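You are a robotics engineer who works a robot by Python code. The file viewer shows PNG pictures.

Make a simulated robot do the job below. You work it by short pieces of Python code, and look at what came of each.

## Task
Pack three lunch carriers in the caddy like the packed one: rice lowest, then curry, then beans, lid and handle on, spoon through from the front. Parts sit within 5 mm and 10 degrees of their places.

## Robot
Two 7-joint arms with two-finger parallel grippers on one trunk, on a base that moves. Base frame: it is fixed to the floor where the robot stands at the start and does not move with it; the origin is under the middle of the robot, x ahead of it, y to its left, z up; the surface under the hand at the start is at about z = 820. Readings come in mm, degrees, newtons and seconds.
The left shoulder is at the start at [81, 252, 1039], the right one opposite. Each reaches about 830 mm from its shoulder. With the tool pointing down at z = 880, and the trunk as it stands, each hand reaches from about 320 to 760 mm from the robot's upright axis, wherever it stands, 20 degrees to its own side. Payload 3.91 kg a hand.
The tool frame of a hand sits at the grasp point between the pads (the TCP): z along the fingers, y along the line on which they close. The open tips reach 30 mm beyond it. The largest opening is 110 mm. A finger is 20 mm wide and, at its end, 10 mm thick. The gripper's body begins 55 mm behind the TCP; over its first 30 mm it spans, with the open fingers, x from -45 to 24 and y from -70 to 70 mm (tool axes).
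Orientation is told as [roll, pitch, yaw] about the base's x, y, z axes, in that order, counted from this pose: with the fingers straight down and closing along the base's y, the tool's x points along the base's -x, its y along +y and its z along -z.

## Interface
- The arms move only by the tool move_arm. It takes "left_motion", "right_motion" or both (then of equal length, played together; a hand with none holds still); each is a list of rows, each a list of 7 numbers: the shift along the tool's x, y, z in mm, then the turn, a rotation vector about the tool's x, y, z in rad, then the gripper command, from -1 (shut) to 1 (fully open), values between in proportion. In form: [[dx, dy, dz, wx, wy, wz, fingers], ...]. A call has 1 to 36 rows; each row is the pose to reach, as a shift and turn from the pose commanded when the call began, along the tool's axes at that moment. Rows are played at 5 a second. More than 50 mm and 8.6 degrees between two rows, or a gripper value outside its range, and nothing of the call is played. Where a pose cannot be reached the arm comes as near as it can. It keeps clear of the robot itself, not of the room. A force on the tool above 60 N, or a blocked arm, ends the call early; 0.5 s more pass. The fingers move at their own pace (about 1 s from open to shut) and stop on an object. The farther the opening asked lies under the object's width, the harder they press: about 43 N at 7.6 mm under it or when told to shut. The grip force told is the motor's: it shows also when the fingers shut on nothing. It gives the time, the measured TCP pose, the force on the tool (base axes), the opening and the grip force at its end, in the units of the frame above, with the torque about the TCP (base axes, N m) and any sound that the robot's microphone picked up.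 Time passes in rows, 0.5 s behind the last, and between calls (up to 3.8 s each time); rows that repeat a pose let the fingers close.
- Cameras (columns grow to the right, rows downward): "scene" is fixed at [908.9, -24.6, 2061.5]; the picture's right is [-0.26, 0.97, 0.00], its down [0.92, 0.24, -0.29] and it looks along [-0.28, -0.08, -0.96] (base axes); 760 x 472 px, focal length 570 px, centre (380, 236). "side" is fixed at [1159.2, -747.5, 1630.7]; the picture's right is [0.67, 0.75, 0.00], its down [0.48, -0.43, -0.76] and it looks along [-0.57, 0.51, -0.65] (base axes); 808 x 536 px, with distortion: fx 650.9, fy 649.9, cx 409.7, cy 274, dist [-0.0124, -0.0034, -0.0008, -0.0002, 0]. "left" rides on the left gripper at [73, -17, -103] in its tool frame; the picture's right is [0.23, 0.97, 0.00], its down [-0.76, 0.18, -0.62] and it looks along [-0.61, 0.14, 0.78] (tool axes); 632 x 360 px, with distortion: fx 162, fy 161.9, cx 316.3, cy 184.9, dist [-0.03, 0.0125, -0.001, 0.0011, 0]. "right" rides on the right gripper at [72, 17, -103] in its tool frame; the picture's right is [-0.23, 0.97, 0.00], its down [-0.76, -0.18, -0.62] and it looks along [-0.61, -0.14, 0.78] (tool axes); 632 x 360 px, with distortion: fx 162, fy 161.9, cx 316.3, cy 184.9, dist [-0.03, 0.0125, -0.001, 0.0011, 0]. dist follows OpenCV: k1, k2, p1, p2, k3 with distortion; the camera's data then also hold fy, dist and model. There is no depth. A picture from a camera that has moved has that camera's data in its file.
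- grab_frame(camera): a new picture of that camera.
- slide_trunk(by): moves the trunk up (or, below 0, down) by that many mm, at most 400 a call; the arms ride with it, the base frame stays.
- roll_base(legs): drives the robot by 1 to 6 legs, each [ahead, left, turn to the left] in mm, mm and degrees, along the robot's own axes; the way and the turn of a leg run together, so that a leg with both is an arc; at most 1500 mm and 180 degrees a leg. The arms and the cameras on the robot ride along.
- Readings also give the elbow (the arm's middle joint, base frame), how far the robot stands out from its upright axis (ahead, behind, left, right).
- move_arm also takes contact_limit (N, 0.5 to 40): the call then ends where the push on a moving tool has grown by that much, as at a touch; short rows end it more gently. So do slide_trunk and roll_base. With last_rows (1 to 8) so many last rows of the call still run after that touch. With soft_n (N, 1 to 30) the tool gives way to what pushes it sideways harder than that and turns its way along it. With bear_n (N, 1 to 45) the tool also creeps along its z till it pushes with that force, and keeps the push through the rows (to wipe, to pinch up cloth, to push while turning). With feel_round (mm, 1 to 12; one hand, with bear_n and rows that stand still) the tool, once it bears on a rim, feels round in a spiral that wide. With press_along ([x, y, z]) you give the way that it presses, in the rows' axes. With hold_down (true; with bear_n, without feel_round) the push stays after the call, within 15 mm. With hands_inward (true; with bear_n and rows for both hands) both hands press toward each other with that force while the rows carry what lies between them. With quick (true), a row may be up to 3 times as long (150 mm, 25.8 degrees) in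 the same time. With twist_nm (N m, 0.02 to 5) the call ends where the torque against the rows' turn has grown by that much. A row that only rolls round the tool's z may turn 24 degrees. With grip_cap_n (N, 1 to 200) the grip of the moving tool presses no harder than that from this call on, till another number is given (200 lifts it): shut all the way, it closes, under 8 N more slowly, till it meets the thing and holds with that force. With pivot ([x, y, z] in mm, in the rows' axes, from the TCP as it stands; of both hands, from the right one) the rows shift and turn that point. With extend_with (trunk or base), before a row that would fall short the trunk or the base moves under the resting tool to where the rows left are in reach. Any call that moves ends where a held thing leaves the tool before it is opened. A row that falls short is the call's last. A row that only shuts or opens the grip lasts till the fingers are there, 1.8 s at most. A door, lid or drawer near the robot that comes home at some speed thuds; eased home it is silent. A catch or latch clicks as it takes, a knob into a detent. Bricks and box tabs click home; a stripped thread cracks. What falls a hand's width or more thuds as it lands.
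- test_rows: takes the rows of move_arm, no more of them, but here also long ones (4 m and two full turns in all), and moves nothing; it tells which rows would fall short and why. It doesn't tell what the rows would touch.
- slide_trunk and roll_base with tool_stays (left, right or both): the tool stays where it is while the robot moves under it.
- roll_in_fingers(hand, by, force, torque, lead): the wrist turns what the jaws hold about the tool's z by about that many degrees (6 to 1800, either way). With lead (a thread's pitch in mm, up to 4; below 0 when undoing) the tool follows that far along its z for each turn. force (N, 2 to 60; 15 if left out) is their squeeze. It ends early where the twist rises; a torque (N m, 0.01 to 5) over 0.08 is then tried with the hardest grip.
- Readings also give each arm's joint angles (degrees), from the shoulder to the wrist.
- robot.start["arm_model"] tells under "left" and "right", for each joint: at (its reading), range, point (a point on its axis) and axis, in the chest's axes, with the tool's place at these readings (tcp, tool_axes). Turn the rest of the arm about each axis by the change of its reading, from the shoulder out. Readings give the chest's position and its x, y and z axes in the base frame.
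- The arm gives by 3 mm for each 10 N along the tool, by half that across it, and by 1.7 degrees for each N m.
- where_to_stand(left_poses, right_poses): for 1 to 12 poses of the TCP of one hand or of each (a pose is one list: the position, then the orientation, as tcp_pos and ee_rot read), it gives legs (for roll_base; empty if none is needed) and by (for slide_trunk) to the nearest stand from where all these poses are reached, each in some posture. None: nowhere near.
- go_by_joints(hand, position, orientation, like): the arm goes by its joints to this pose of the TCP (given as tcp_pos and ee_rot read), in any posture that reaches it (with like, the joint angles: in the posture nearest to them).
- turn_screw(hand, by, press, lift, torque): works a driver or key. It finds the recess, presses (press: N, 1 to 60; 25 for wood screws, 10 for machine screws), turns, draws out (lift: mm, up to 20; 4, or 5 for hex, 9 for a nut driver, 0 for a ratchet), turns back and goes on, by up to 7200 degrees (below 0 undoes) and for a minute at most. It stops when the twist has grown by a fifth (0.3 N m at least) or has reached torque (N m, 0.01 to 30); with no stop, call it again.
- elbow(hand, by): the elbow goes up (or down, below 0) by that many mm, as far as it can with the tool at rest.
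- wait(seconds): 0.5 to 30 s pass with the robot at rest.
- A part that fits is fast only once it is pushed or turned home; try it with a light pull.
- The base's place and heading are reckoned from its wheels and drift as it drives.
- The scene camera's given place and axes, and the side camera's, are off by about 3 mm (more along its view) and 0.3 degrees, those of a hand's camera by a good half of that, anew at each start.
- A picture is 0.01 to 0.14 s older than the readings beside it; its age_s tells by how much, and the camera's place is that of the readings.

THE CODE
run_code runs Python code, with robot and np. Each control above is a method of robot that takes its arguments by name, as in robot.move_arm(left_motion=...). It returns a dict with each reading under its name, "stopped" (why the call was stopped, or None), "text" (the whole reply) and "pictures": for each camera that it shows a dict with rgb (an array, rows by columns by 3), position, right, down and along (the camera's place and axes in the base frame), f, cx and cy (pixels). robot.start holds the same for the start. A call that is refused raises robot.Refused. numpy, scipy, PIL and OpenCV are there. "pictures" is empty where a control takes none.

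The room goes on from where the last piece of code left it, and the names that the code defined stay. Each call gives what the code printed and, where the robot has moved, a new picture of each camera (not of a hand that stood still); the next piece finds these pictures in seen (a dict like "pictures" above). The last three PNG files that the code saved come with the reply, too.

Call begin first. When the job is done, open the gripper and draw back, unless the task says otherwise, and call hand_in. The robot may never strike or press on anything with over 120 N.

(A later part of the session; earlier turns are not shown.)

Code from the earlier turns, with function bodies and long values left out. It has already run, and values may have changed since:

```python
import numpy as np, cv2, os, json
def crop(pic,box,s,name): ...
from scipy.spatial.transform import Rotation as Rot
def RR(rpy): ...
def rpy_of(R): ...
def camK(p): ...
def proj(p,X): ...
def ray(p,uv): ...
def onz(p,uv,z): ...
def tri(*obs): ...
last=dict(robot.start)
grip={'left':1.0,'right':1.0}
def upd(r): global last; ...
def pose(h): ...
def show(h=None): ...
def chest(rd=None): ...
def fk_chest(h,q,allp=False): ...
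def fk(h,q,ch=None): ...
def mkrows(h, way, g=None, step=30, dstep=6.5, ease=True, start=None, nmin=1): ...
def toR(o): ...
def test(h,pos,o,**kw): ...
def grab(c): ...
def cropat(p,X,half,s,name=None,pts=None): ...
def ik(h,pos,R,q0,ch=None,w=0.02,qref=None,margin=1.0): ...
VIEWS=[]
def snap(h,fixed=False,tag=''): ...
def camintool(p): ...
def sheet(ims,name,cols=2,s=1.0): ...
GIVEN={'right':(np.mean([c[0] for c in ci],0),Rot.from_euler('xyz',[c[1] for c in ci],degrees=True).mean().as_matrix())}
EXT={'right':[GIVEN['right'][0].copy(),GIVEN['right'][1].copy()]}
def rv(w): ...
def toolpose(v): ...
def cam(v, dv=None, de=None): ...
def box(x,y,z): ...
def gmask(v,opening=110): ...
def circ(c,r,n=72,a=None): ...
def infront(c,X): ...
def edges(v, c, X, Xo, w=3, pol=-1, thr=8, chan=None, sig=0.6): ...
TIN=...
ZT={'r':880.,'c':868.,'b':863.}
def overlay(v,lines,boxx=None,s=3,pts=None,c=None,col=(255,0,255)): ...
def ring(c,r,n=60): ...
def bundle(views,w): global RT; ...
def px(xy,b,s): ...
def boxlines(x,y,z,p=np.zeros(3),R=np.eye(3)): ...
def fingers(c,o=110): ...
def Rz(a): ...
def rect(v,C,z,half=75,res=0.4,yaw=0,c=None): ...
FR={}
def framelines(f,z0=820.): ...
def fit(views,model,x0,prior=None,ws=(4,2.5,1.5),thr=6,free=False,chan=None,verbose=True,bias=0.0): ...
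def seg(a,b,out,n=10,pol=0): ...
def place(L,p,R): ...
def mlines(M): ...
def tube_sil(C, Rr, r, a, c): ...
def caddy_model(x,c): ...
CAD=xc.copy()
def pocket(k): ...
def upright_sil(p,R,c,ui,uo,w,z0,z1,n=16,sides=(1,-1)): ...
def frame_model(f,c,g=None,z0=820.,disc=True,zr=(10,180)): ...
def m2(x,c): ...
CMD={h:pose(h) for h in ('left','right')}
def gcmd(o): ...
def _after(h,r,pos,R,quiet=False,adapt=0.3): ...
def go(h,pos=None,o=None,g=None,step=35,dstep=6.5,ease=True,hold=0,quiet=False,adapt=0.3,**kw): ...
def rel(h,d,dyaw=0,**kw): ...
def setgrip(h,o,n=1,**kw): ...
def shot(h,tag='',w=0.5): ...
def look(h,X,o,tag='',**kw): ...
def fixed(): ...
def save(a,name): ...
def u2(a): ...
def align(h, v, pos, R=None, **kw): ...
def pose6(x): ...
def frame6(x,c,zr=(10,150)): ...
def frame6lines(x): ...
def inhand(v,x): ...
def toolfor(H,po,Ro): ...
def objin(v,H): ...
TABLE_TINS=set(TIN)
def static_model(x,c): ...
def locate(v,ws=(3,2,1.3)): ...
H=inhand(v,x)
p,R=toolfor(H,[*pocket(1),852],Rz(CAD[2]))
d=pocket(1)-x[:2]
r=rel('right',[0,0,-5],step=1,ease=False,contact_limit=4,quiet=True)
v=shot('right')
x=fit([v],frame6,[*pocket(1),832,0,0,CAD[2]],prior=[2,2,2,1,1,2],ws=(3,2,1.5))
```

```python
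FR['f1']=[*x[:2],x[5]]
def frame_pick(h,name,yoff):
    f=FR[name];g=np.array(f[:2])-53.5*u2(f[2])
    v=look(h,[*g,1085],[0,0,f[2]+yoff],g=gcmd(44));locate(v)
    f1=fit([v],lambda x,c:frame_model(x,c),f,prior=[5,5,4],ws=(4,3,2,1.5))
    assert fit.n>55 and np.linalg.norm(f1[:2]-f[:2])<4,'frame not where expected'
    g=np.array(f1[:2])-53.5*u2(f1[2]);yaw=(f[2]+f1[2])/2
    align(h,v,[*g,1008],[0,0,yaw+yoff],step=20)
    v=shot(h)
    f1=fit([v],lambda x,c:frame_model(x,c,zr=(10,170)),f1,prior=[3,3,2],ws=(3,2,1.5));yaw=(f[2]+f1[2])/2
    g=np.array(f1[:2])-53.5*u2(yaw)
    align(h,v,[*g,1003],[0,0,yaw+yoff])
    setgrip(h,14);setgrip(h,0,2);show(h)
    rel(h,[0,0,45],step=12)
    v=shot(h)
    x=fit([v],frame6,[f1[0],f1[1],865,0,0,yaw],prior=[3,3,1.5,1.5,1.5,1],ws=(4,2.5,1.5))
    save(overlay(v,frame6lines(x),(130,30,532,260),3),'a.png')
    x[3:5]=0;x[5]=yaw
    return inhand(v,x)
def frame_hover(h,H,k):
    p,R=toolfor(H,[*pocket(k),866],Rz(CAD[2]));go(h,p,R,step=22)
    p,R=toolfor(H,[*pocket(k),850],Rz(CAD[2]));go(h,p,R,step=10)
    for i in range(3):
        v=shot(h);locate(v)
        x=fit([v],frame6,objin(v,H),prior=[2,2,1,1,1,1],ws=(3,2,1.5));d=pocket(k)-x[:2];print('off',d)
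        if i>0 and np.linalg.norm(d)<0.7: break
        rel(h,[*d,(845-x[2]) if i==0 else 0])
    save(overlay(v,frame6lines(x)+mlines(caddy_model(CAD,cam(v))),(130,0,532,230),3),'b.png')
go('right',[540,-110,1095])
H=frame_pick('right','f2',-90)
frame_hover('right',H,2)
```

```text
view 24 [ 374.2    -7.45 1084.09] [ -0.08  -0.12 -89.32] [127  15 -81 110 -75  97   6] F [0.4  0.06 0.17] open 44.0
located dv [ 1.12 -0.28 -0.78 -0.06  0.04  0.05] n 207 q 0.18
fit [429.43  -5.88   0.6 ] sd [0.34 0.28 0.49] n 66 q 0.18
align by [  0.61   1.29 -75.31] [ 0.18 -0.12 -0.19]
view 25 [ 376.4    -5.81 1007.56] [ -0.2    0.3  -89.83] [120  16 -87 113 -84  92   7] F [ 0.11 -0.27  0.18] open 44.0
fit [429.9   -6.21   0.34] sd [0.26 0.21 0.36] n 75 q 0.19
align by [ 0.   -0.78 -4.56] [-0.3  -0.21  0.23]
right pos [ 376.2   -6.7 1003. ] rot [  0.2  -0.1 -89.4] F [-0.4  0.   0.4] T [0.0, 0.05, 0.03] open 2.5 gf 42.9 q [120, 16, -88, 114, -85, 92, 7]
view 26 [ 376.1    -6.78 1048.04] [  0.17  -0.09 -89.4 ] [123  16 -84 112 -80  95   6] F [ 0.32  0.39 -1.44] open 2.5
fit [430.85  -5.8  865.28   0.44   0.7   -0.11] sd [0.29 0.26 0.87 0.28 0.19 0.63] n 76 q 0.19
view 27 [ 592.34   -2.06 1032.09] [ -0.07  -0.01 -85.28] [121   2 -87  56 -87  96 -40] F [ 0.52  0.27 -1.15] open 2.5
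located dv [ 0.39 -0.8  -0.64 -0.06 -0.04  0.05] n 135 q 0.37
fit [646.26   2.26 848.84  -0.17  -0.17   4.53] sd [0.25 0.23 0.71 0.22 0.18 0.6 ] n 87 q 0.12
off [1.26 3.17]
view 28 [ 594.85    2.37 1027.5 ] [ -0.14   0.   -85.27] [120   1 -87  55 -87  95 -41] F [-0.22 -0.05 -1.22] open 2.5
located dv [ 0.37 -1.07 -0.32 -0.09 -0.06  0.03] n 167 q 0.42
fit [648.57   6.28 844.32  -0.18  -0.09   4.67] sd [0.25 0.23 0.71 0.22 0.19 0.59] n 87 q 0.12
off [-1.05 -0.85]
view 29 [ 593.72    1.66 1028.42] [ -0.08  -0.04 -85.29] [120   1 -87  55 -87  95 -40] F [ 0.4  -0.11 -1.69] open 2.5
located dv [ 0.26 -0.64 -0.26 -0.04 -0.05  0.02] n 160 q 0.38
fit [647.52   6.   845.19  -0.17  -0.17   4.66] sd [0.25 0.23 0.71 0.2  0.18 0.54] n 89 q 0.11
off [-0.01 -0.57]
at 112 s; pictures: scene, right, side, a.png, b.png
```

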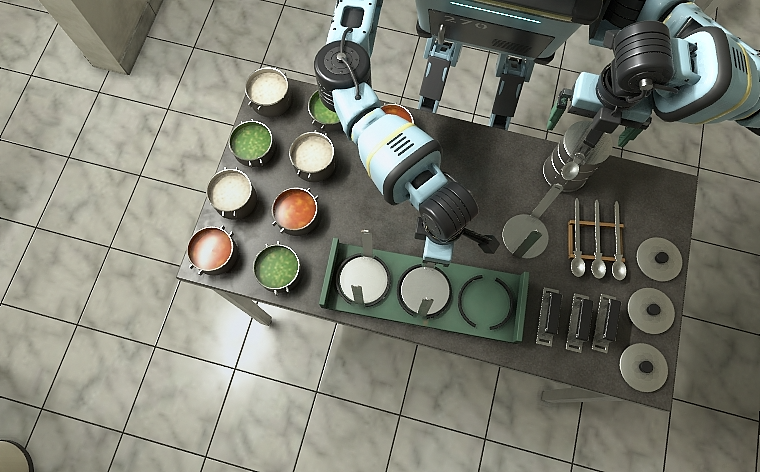

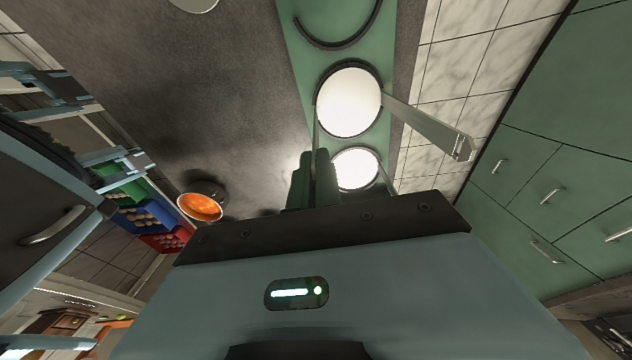

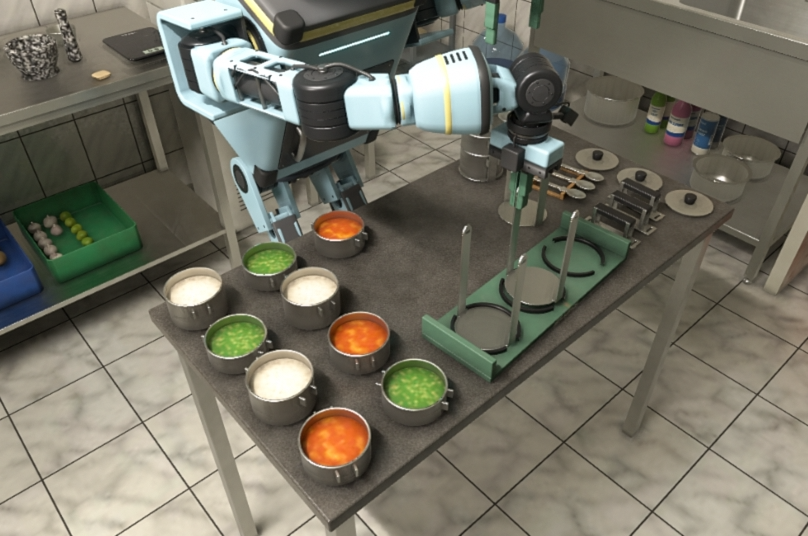

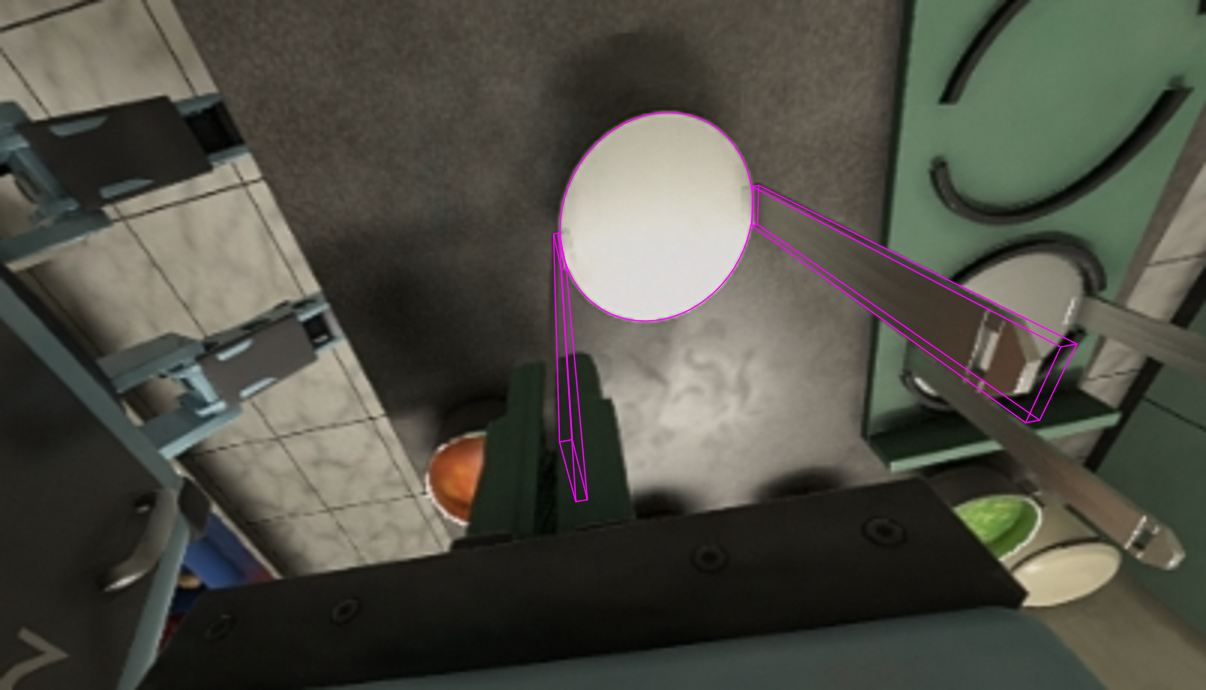

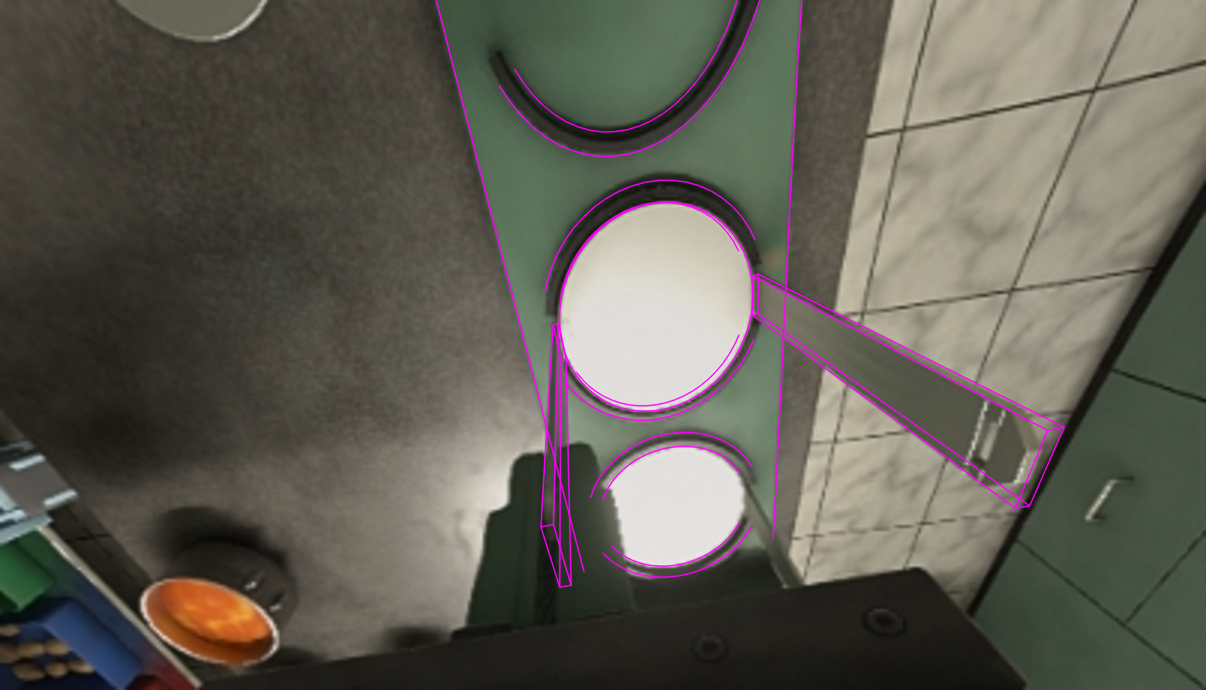

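```python
def frame_set(h,k,d=(0,0)):
    if np.any(d): rel(h,[*d,0])
    r=rel(h,[0,0,-19],step=1.5,ease=False,contact_limit=4,quiet=True);show(h)
    upd(robot.wait(seconds=0.6));show(h)
    assert r['stopped'] and last[h+'_tcp_pos'][2]<1018.5,'not down'
    setgrip(h,12);setgrip(h,40)
    rel(h,[0,0,70],step=20)
    v=shot(h);locate(v)
    x=fit([v],frame6,[*pocket(k),832,0,0,CAD[2]],prior=[2,2,2,1,1,2],ws=(3,2,1.5));print('off',pocket(k)-x[:2])
    save(overlay(v,frame6lines(x),(180,20,450,200),5),'a.png');return x
x=frame_set('right',2,(0,-0.7));FR['f2']=[*x[:2],x[5]]
```

```text
right pos [ 593.     0.3 1017. ] rot [  0.   -0.1 -85.3] F [-1.   0.9  0.5] T [-0.06, 0.03, -0.01] open 2.5 gf 42.8 q [119, 2, -88, 56, -88, 94, -40]
STOPPED stopped in row 11 (right hand): the force on the tool changed by as much as was asked; the commanded pose now lies on the row's line, as far along as the tool got
right pos [ 593.     0.4 1017. ] rot [  0.   -0.2 -85.3] F [ 0.3 -0.3  0.6] T [-0.07, 0.02, 0.04] open 2.5 gf 43.1 q [119, 2, -88, 56, -88, 94, -40]
view 30 [ 595.74    1.4  1086.1 ] [  0.04  -0.15 -85.27] [125  -1 -85  50 -85 100 -43] F [0.33 0.36 0.28] open 39.6
located dv [ 0.16  0.2   0.03  0.01 -0.03  0.06] n 169 q 0.29
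fit [648.18   4.7  833.31  -0.75  -0.1    3.55] sd [0.33 0.3  1.19 0.27 0.2  0.81] n 86 q 0.15
off [-0.66  0.72]
at 120 s; pictures: scene, right, side, a.png
```

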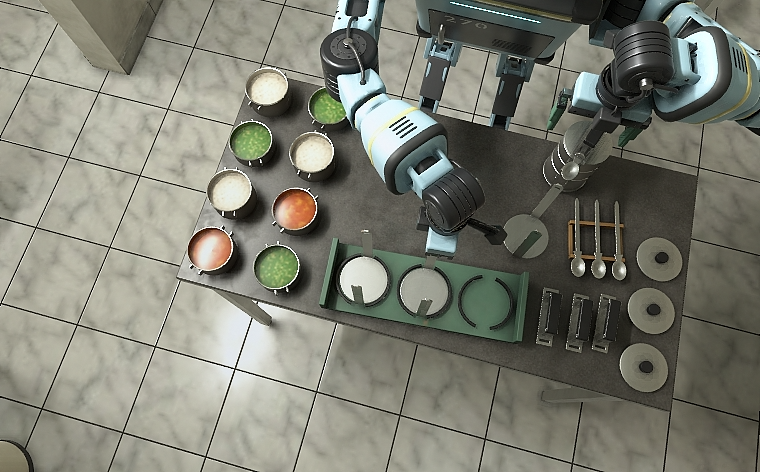

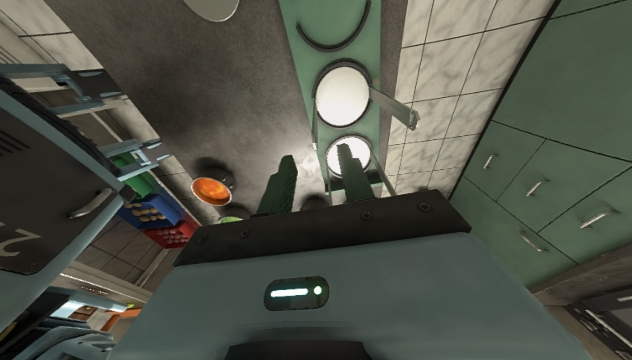

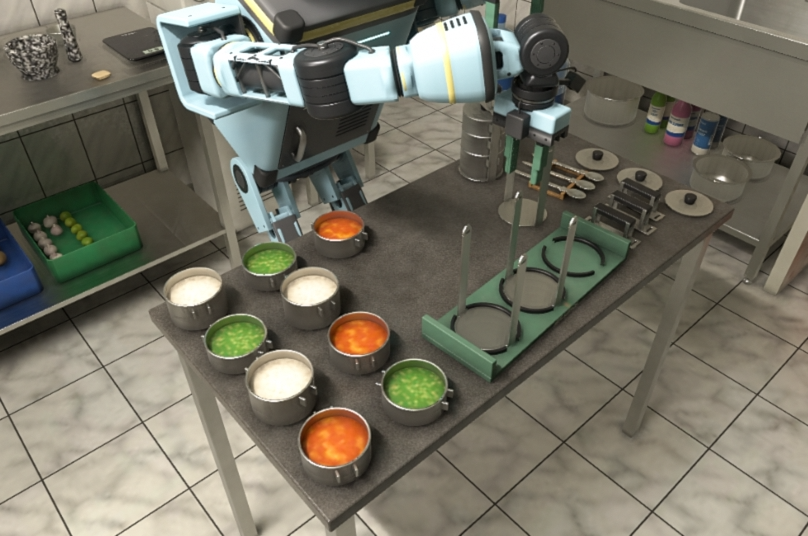

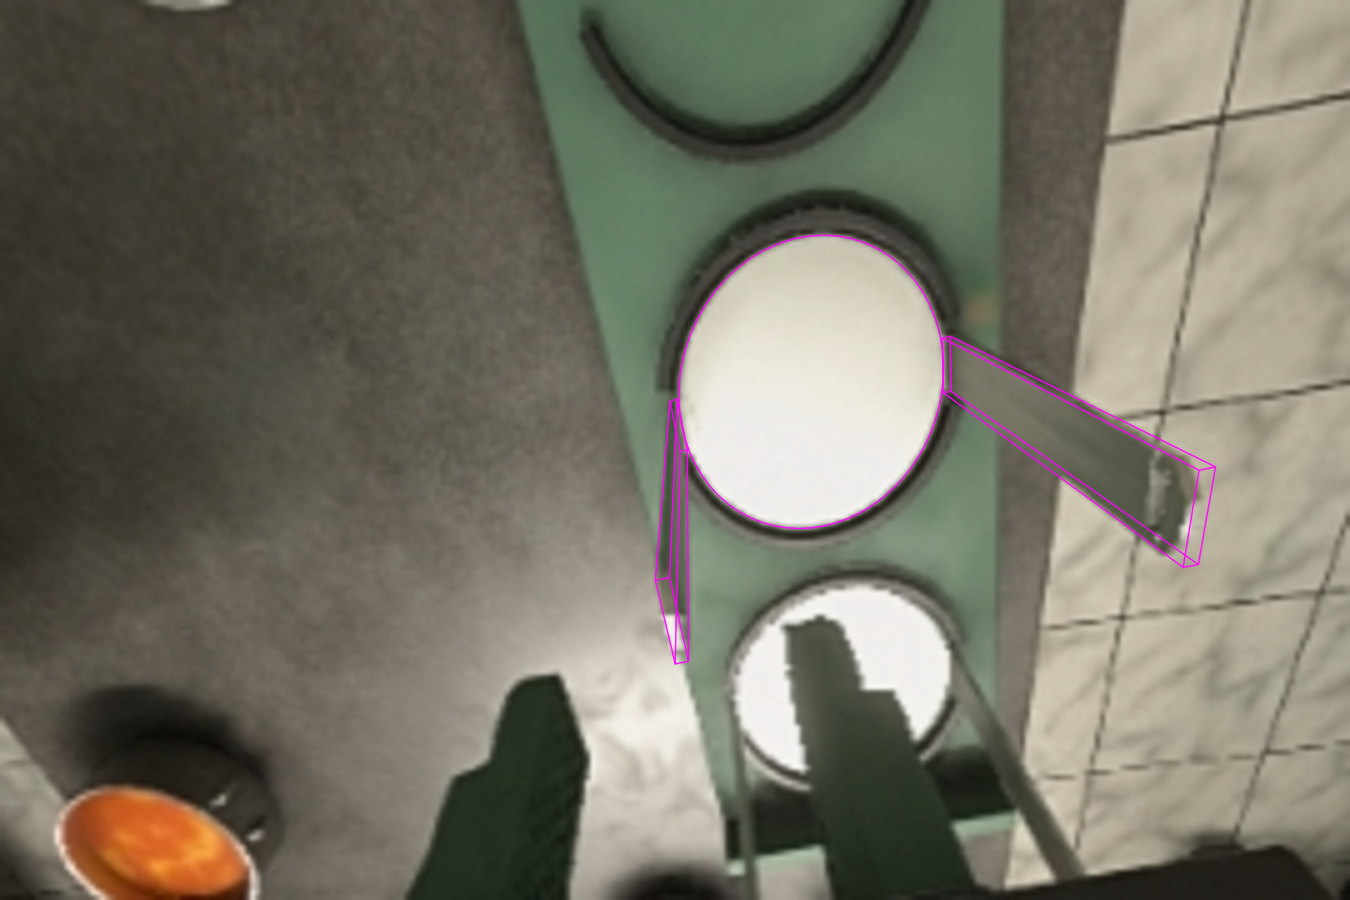

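```python
go('right',[560,-100,1100])
go('right',[450,-330,1110],[0,0,200])
S2,D2=fixed();cS,cD=cam(S2),cam(D2)
print('bowl',tri((cS,(570,170.5)),(cD,px((525,490),(440,55),8))))
print('grip front',tri((cS,px((550,350),(520,100),8)),(cD,px((450,265),(440,55),8))))
print('base',onz(cS,(565,170),820),onz(cD,(481,169),820))
print(test('left',[470,330,1110],[0,0,60]))
save(overlay(S2,[],(520,100,700,400),4),'a.png')
```

```text
bowl (array([365.69, 228.21, 997.66]), [1.8, 1.8])
grip front (array([ 320.53,  243.61, 1039.55]), [1.7, 1.7])
base [278.56 259.35 820.  ] [282.21 258.84 820.  ]
every row is in reach
at 125 s; pictures: scene, right, side, a.png
```

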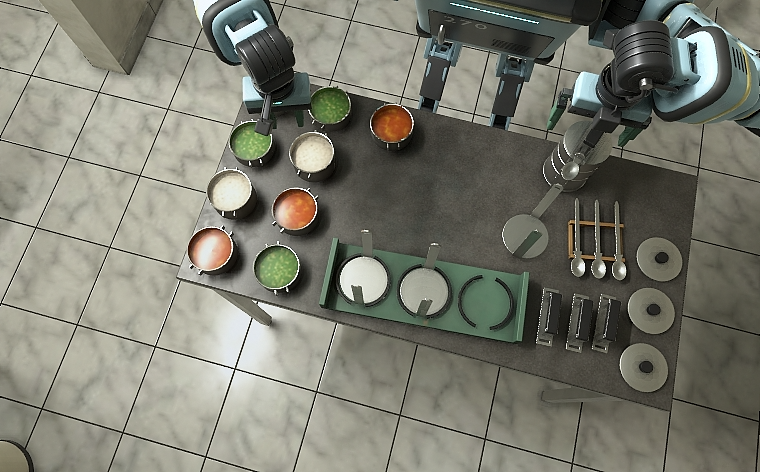

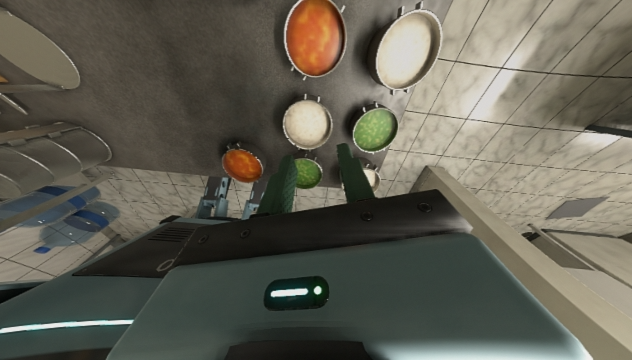

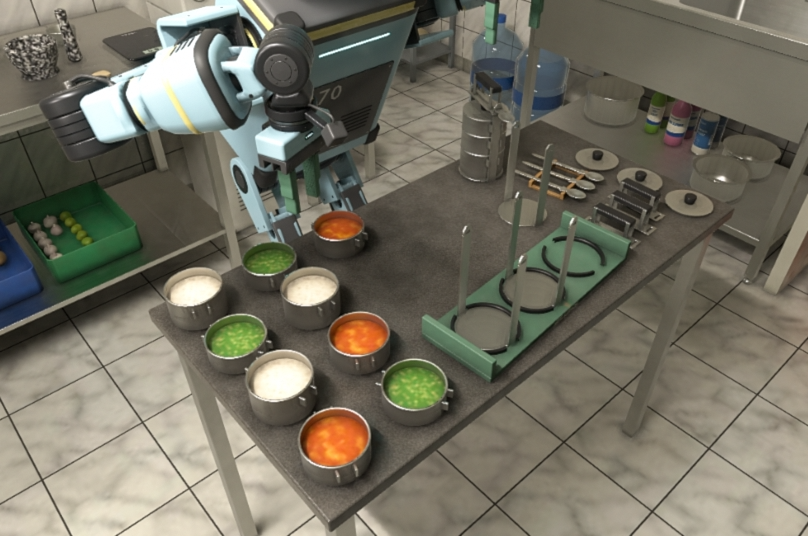

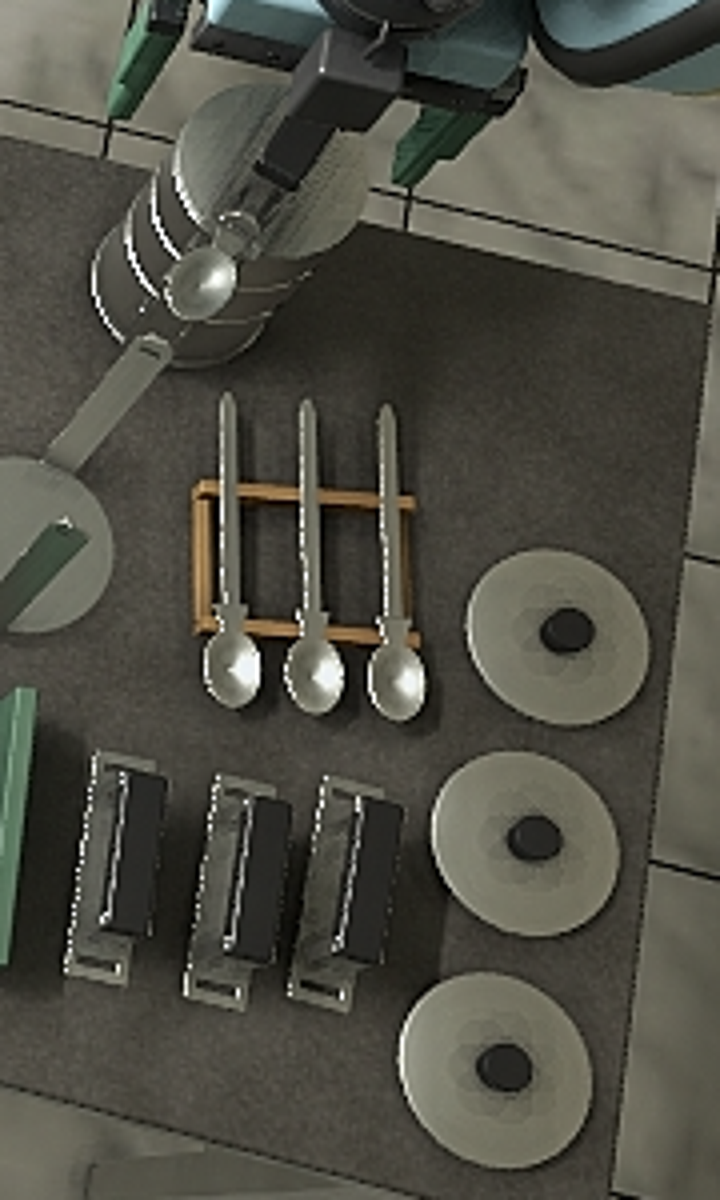

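```python
GIVEN['left']=(np.array([73.,-17,-103]),None)
def snap0(h):
    upd(robot.wait(seconds=0.5));p=snap(h);p['open']=last[h+'_opening'];p['i']=len(VIEWS)-1
    print(p['i'],p['tcp'],np.array(last[h+'_ee_rot']),np.round(p['q']).astype(int),'elbow',last[h+'_elbow']);return p
LV=[]
for X,yaw in [([480,300,1130],0),([600,200,1095],0),([600,330,1085],60),([600,250,1090],120),([560,190,1090],180),([560,400,1060],180),([600,420,960],170),([600,430,960],90),([580,440,960],0)]:
    go('left',X,[0,0,yaw]);LV.append(snap0('left'))
ci=[camintool(v) for v in LV]
GIVEN['left']=(np.mean([c[0] for c in ci],0),Rot.from_euler('xyz',[c[1] for c in ci],degrees=True).mean().as_matrix())
EXT['left']=[GIVEN['left'][0].copy(),GIVEN['left'][1].copy()];print(GIVEN['left'][0],np.std([c[0] for c in ci],0))
sheet([v['rgb'][:230] for v in LV[1:]],'a.png',2,1.4)
```

```text
31 [ 478.9  301.8 1131.7] [-0.1  0.   0.1] [ 137   54  -91  101  106 -104   49] elbow [263.1, 502.9, 1238.0]
32 [ 598.8  199.6 1096.4] [-0.1  0.   0. ] [130  28 -94  70 102 -98  43] elbow [355.1, 383.6, 1238.1]
33 [ 599.4  328.1 1084.6] [ 0.   0.2 60.1] [129  41 -96  70  99 -98  89] elbow [318.4, 446.9, 1230.1]
34 [ 600.   251.2 1087.6] [  0.   -0.1 119.7] [128  34 -96  71 101 -96 157] elbow [340.0, 411.8, 1240.5]
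!! left stopped: None at [ 584.3  225.1 1090.8] err [24.3 35.1  0.8] ang 34.2
35 [ 584.5  224.9 1090.7] [  0.2   0.1 145.8] [ 155   19 -146   76  141  -70  173] elbow [312.7, 345.1, 1360.9]
!! left stopped: None at [ 586.5  233.2 1088.8] err [  26.5 -166.8   28.8] ang 33.2
36 [ 586.5  233.4 1088.8] [  0.5  -0.3 146.8] [ 155   20 -146   75  141  -71  173] elbow [310.4, 349.7, 1359.0]
!! left stopped: None at [ 588.8  247.1 1081.8] err [ -11.2 -172.9  121.8] ang 22.3
37 [ 588.8  247.3 1081.5] [  1.2  -0.3 147.7] [ 154   21 -147   75  140  -71  172] elbow [311.8, 358.3, 1351.0]
38 [598.8 430.3 960.3] [ 0.   0.  90.1] [ 129   46 -123   65  110  -75  104] elbow [299.5, 473.1, 1222.0]
39 [580.1 437.8 962.3] [0.3 0.  0. ] [ 129   51 -119   71  104  -77   16] elbow [281.7, 495.4, 1214.0]
[  72.34  -16.63 -103.79] [0.62 0.72 0.96]
at 149 s; pictures: scene, left, side, a.png
```

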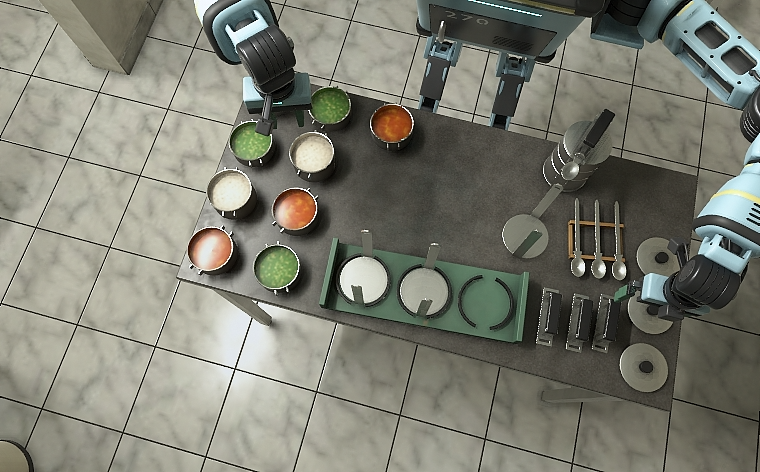

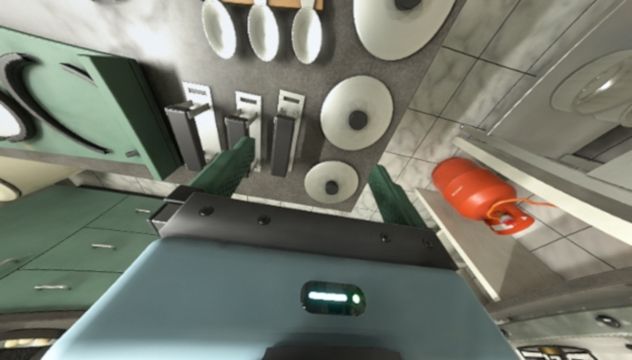

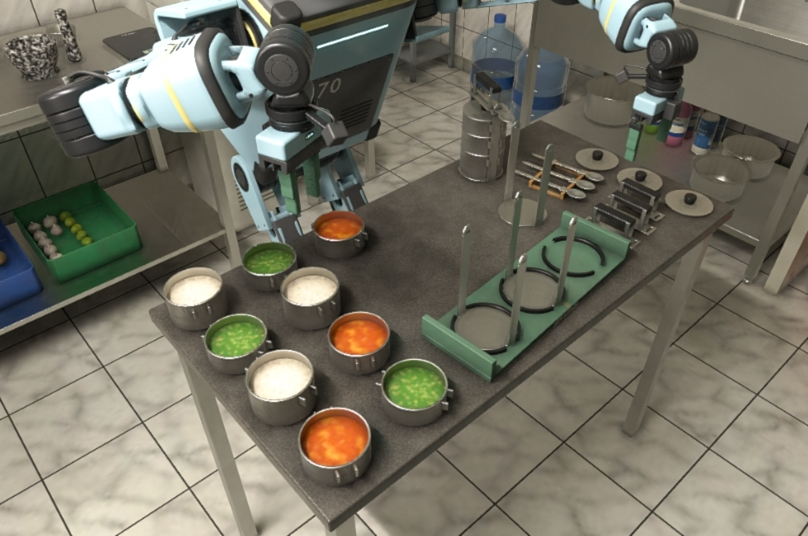

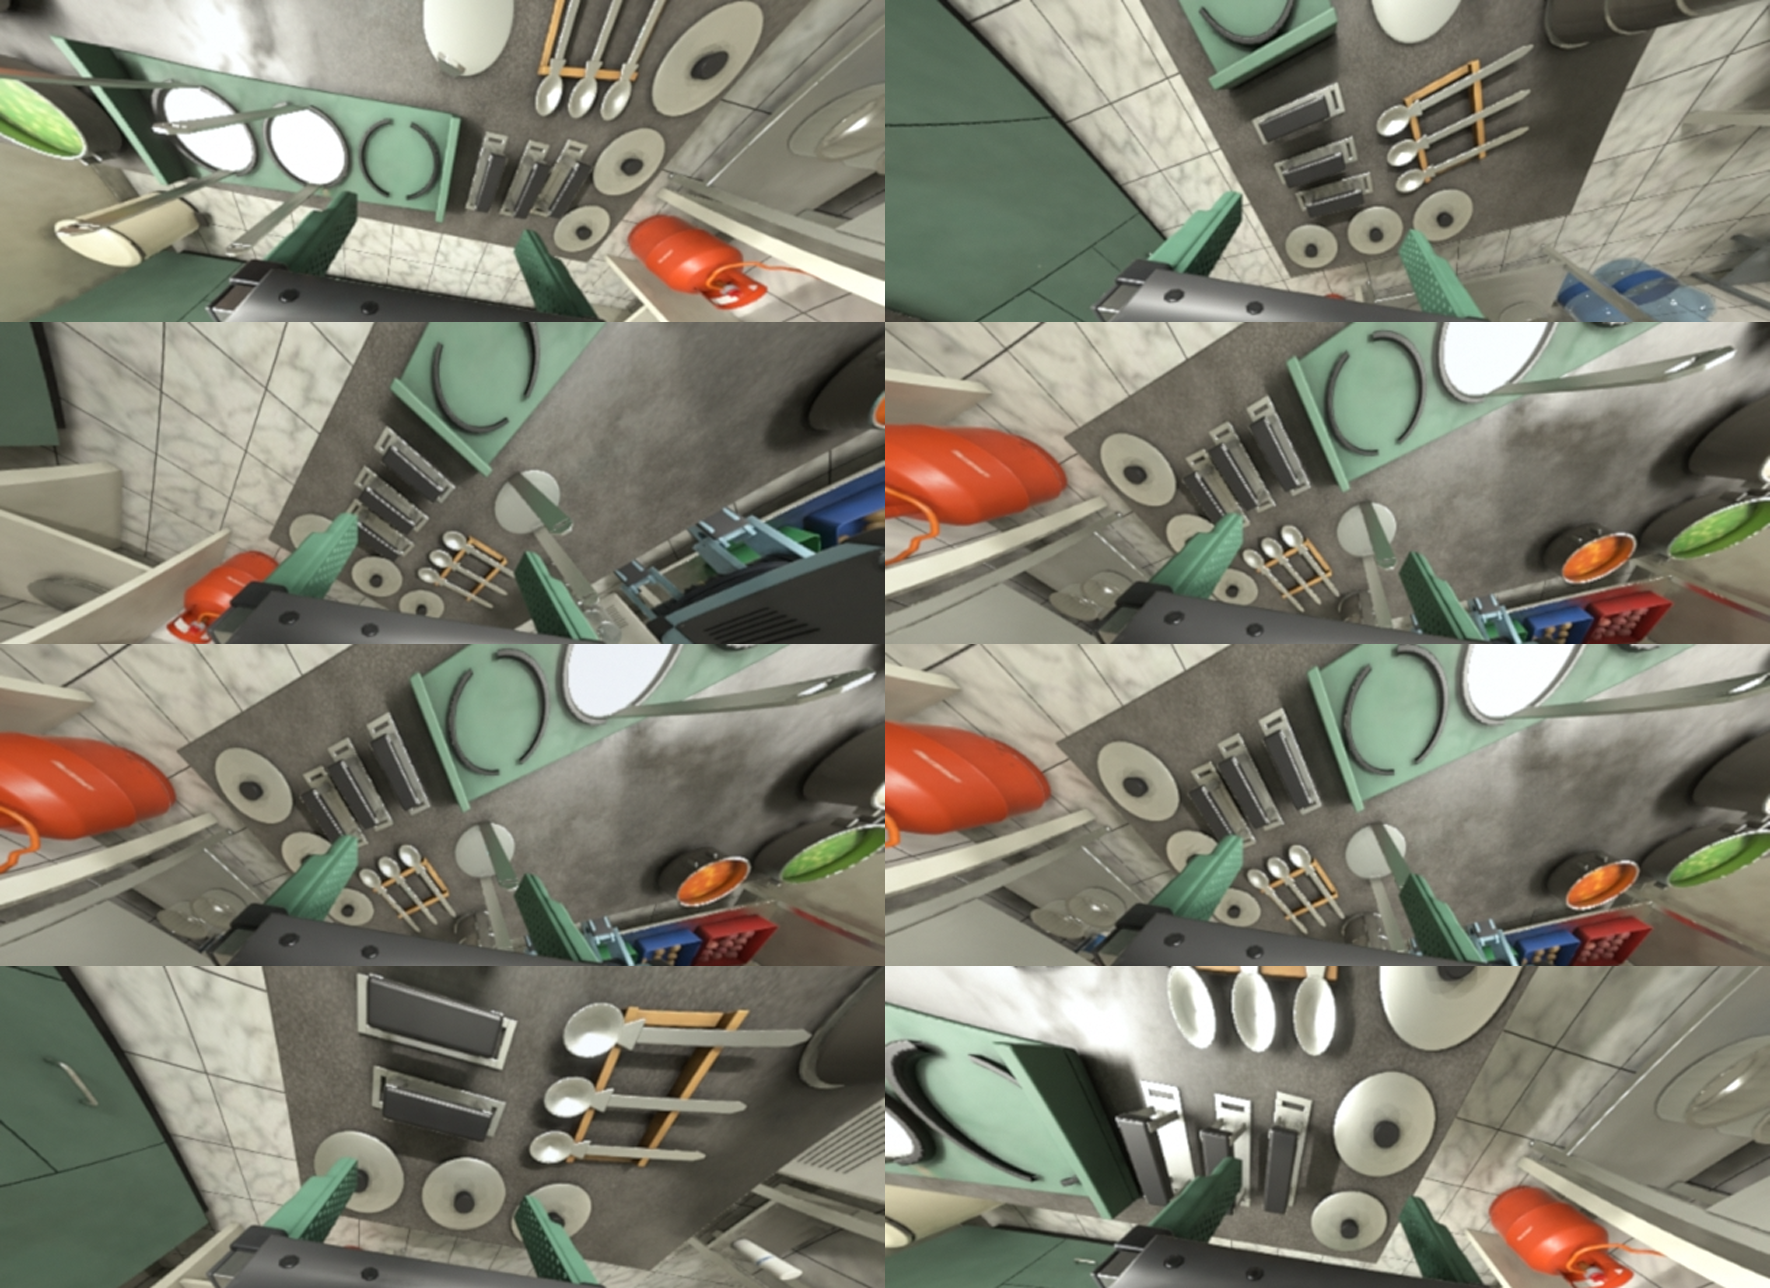

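```python
_go=go
def go(h,pos=None,o=None,g=None,check=True,**kw):
    p0,Rc=CMD[h]
    P_=p0 if pos is None else np.array(pos,float);R=Rc if o is None else toR(o)
    if check and (np.linalg.norm(P_-p0)>25 or Rot.from_matrix(Rc.T@R).magnitude()>0.1):
        rows=mkrows(h,[(P_,R)],step=45,dstep=8,ease=False,start=(p0,Rc))
        if len(rows)<=36:
            t=robot.test_rows(**{h+'_motion':rows})['text']
            if 'every row is in reach' not in t: raise RuntimeError('reach: '+t)
    r=_go0(h,pos,o,g,**kw)
    if not r['ok'] and not any(k in kw for k in ('contact_limit','bear_n','soft_n','twist_nm')): raise RuntimeError('move fell short '+str(r.get('stopped')))
    return r
def _go0(h,pos=None,o=None,g=None,step=35,dstep=6.5,ease=True,hold=0,quiet=False,adapt=0.3,**kw):
    p0,Rc=CMD[h]
    pos=p0.copy() if pos is None else np.array(pos,float)
    R=Rc if o is None else toR(o)
    if g is not None: grip[h]=g
    rows=mkrows(h,[(pos,R)],step=step,dstep=dstep,start=(p0,Rc),ease=ease)
    if len(rows)+hold>36:
        k=int(np.ceil(len(rows)/30));w=Rot.from_matrix(Rc.T@R).as_rotvec()
        for i in range(1,k+1):
            r=_go0(h,p0+(pos-p0)*i/k,Rc@rv(w*i/k),None,step,dstep,ease,hold if i==k else 0,quiet,adapt,**kw)
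            if not r['ok']: break
        return r
    rows+= [rows[-1]]*hold
    r=upd(robot.move_arm(**{h+'_motion':rows},**kw));r['ok']=_after(h,r,pos,R,quiet,adapt)
    for ln in r['text'].split('\n'):
        if 'sound' in ln.lower() or 'heard' in ln.lower(): print('>>',ln)
    return r
for X,yaw in [([540,410,960],-80),([560,400,960],-170),([480,400,950],-150),([590,330,1000],-170),([600,190,1090],-170),([610,170,1090],-90)]:
    if X[1]<300 and CMD['left'][0][2]<1080: go('left',[590,330,1090])
    go('left',X,[0,0,yaw]);LV.append(snap0('left'))
sheet([v['rgb'][:230] for v in LV[9:]],'a.png',2,1.4)
save(overlay(LV[7],[],(240,0,600,200),4.5),'b.png')
```

```text
40 [539.3 410.1 960.4] [ -0.1   0.2 -80. ] [ 127   57 -114   86   98  -79  -54] elbow [254.3, 515.4, 1206.6]
41 [561.  400.8 959.5] [  -0.1    0.  -170.1] [ 124   54 -110   81   98  -80 -145] elbow [271.9, 505.1, 1199.2]
42 [482.9 398.8 952.3] [  -0.1    0.  -150. ] [ 129   66 -115  102   94  -79 -116] elbow [214.4, 545.8, 1201.0]
43 [ 590.3  331.  1001.8] [  -0.3    0.  -169.8] [ 126   44 -108   76  101  -84 -139] elbow [309.8, 461.6, 1219.1]
44 [ 598.4  190.2 1087.8] [   0.2    0.  -169.8] [ 131   27 -103   70  107  -91 -128] elbow [351.1, 376.2, 1266.6]
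45 [ 610.3  170.1 1090.1] [  0.   -0.1 -89.9] [ 132   22 -108   65  111  -89  -50] elbow [353.9, 345.4, 1276.9]
at 170 s; pictures: scene, left, side, a.png, b.png
```

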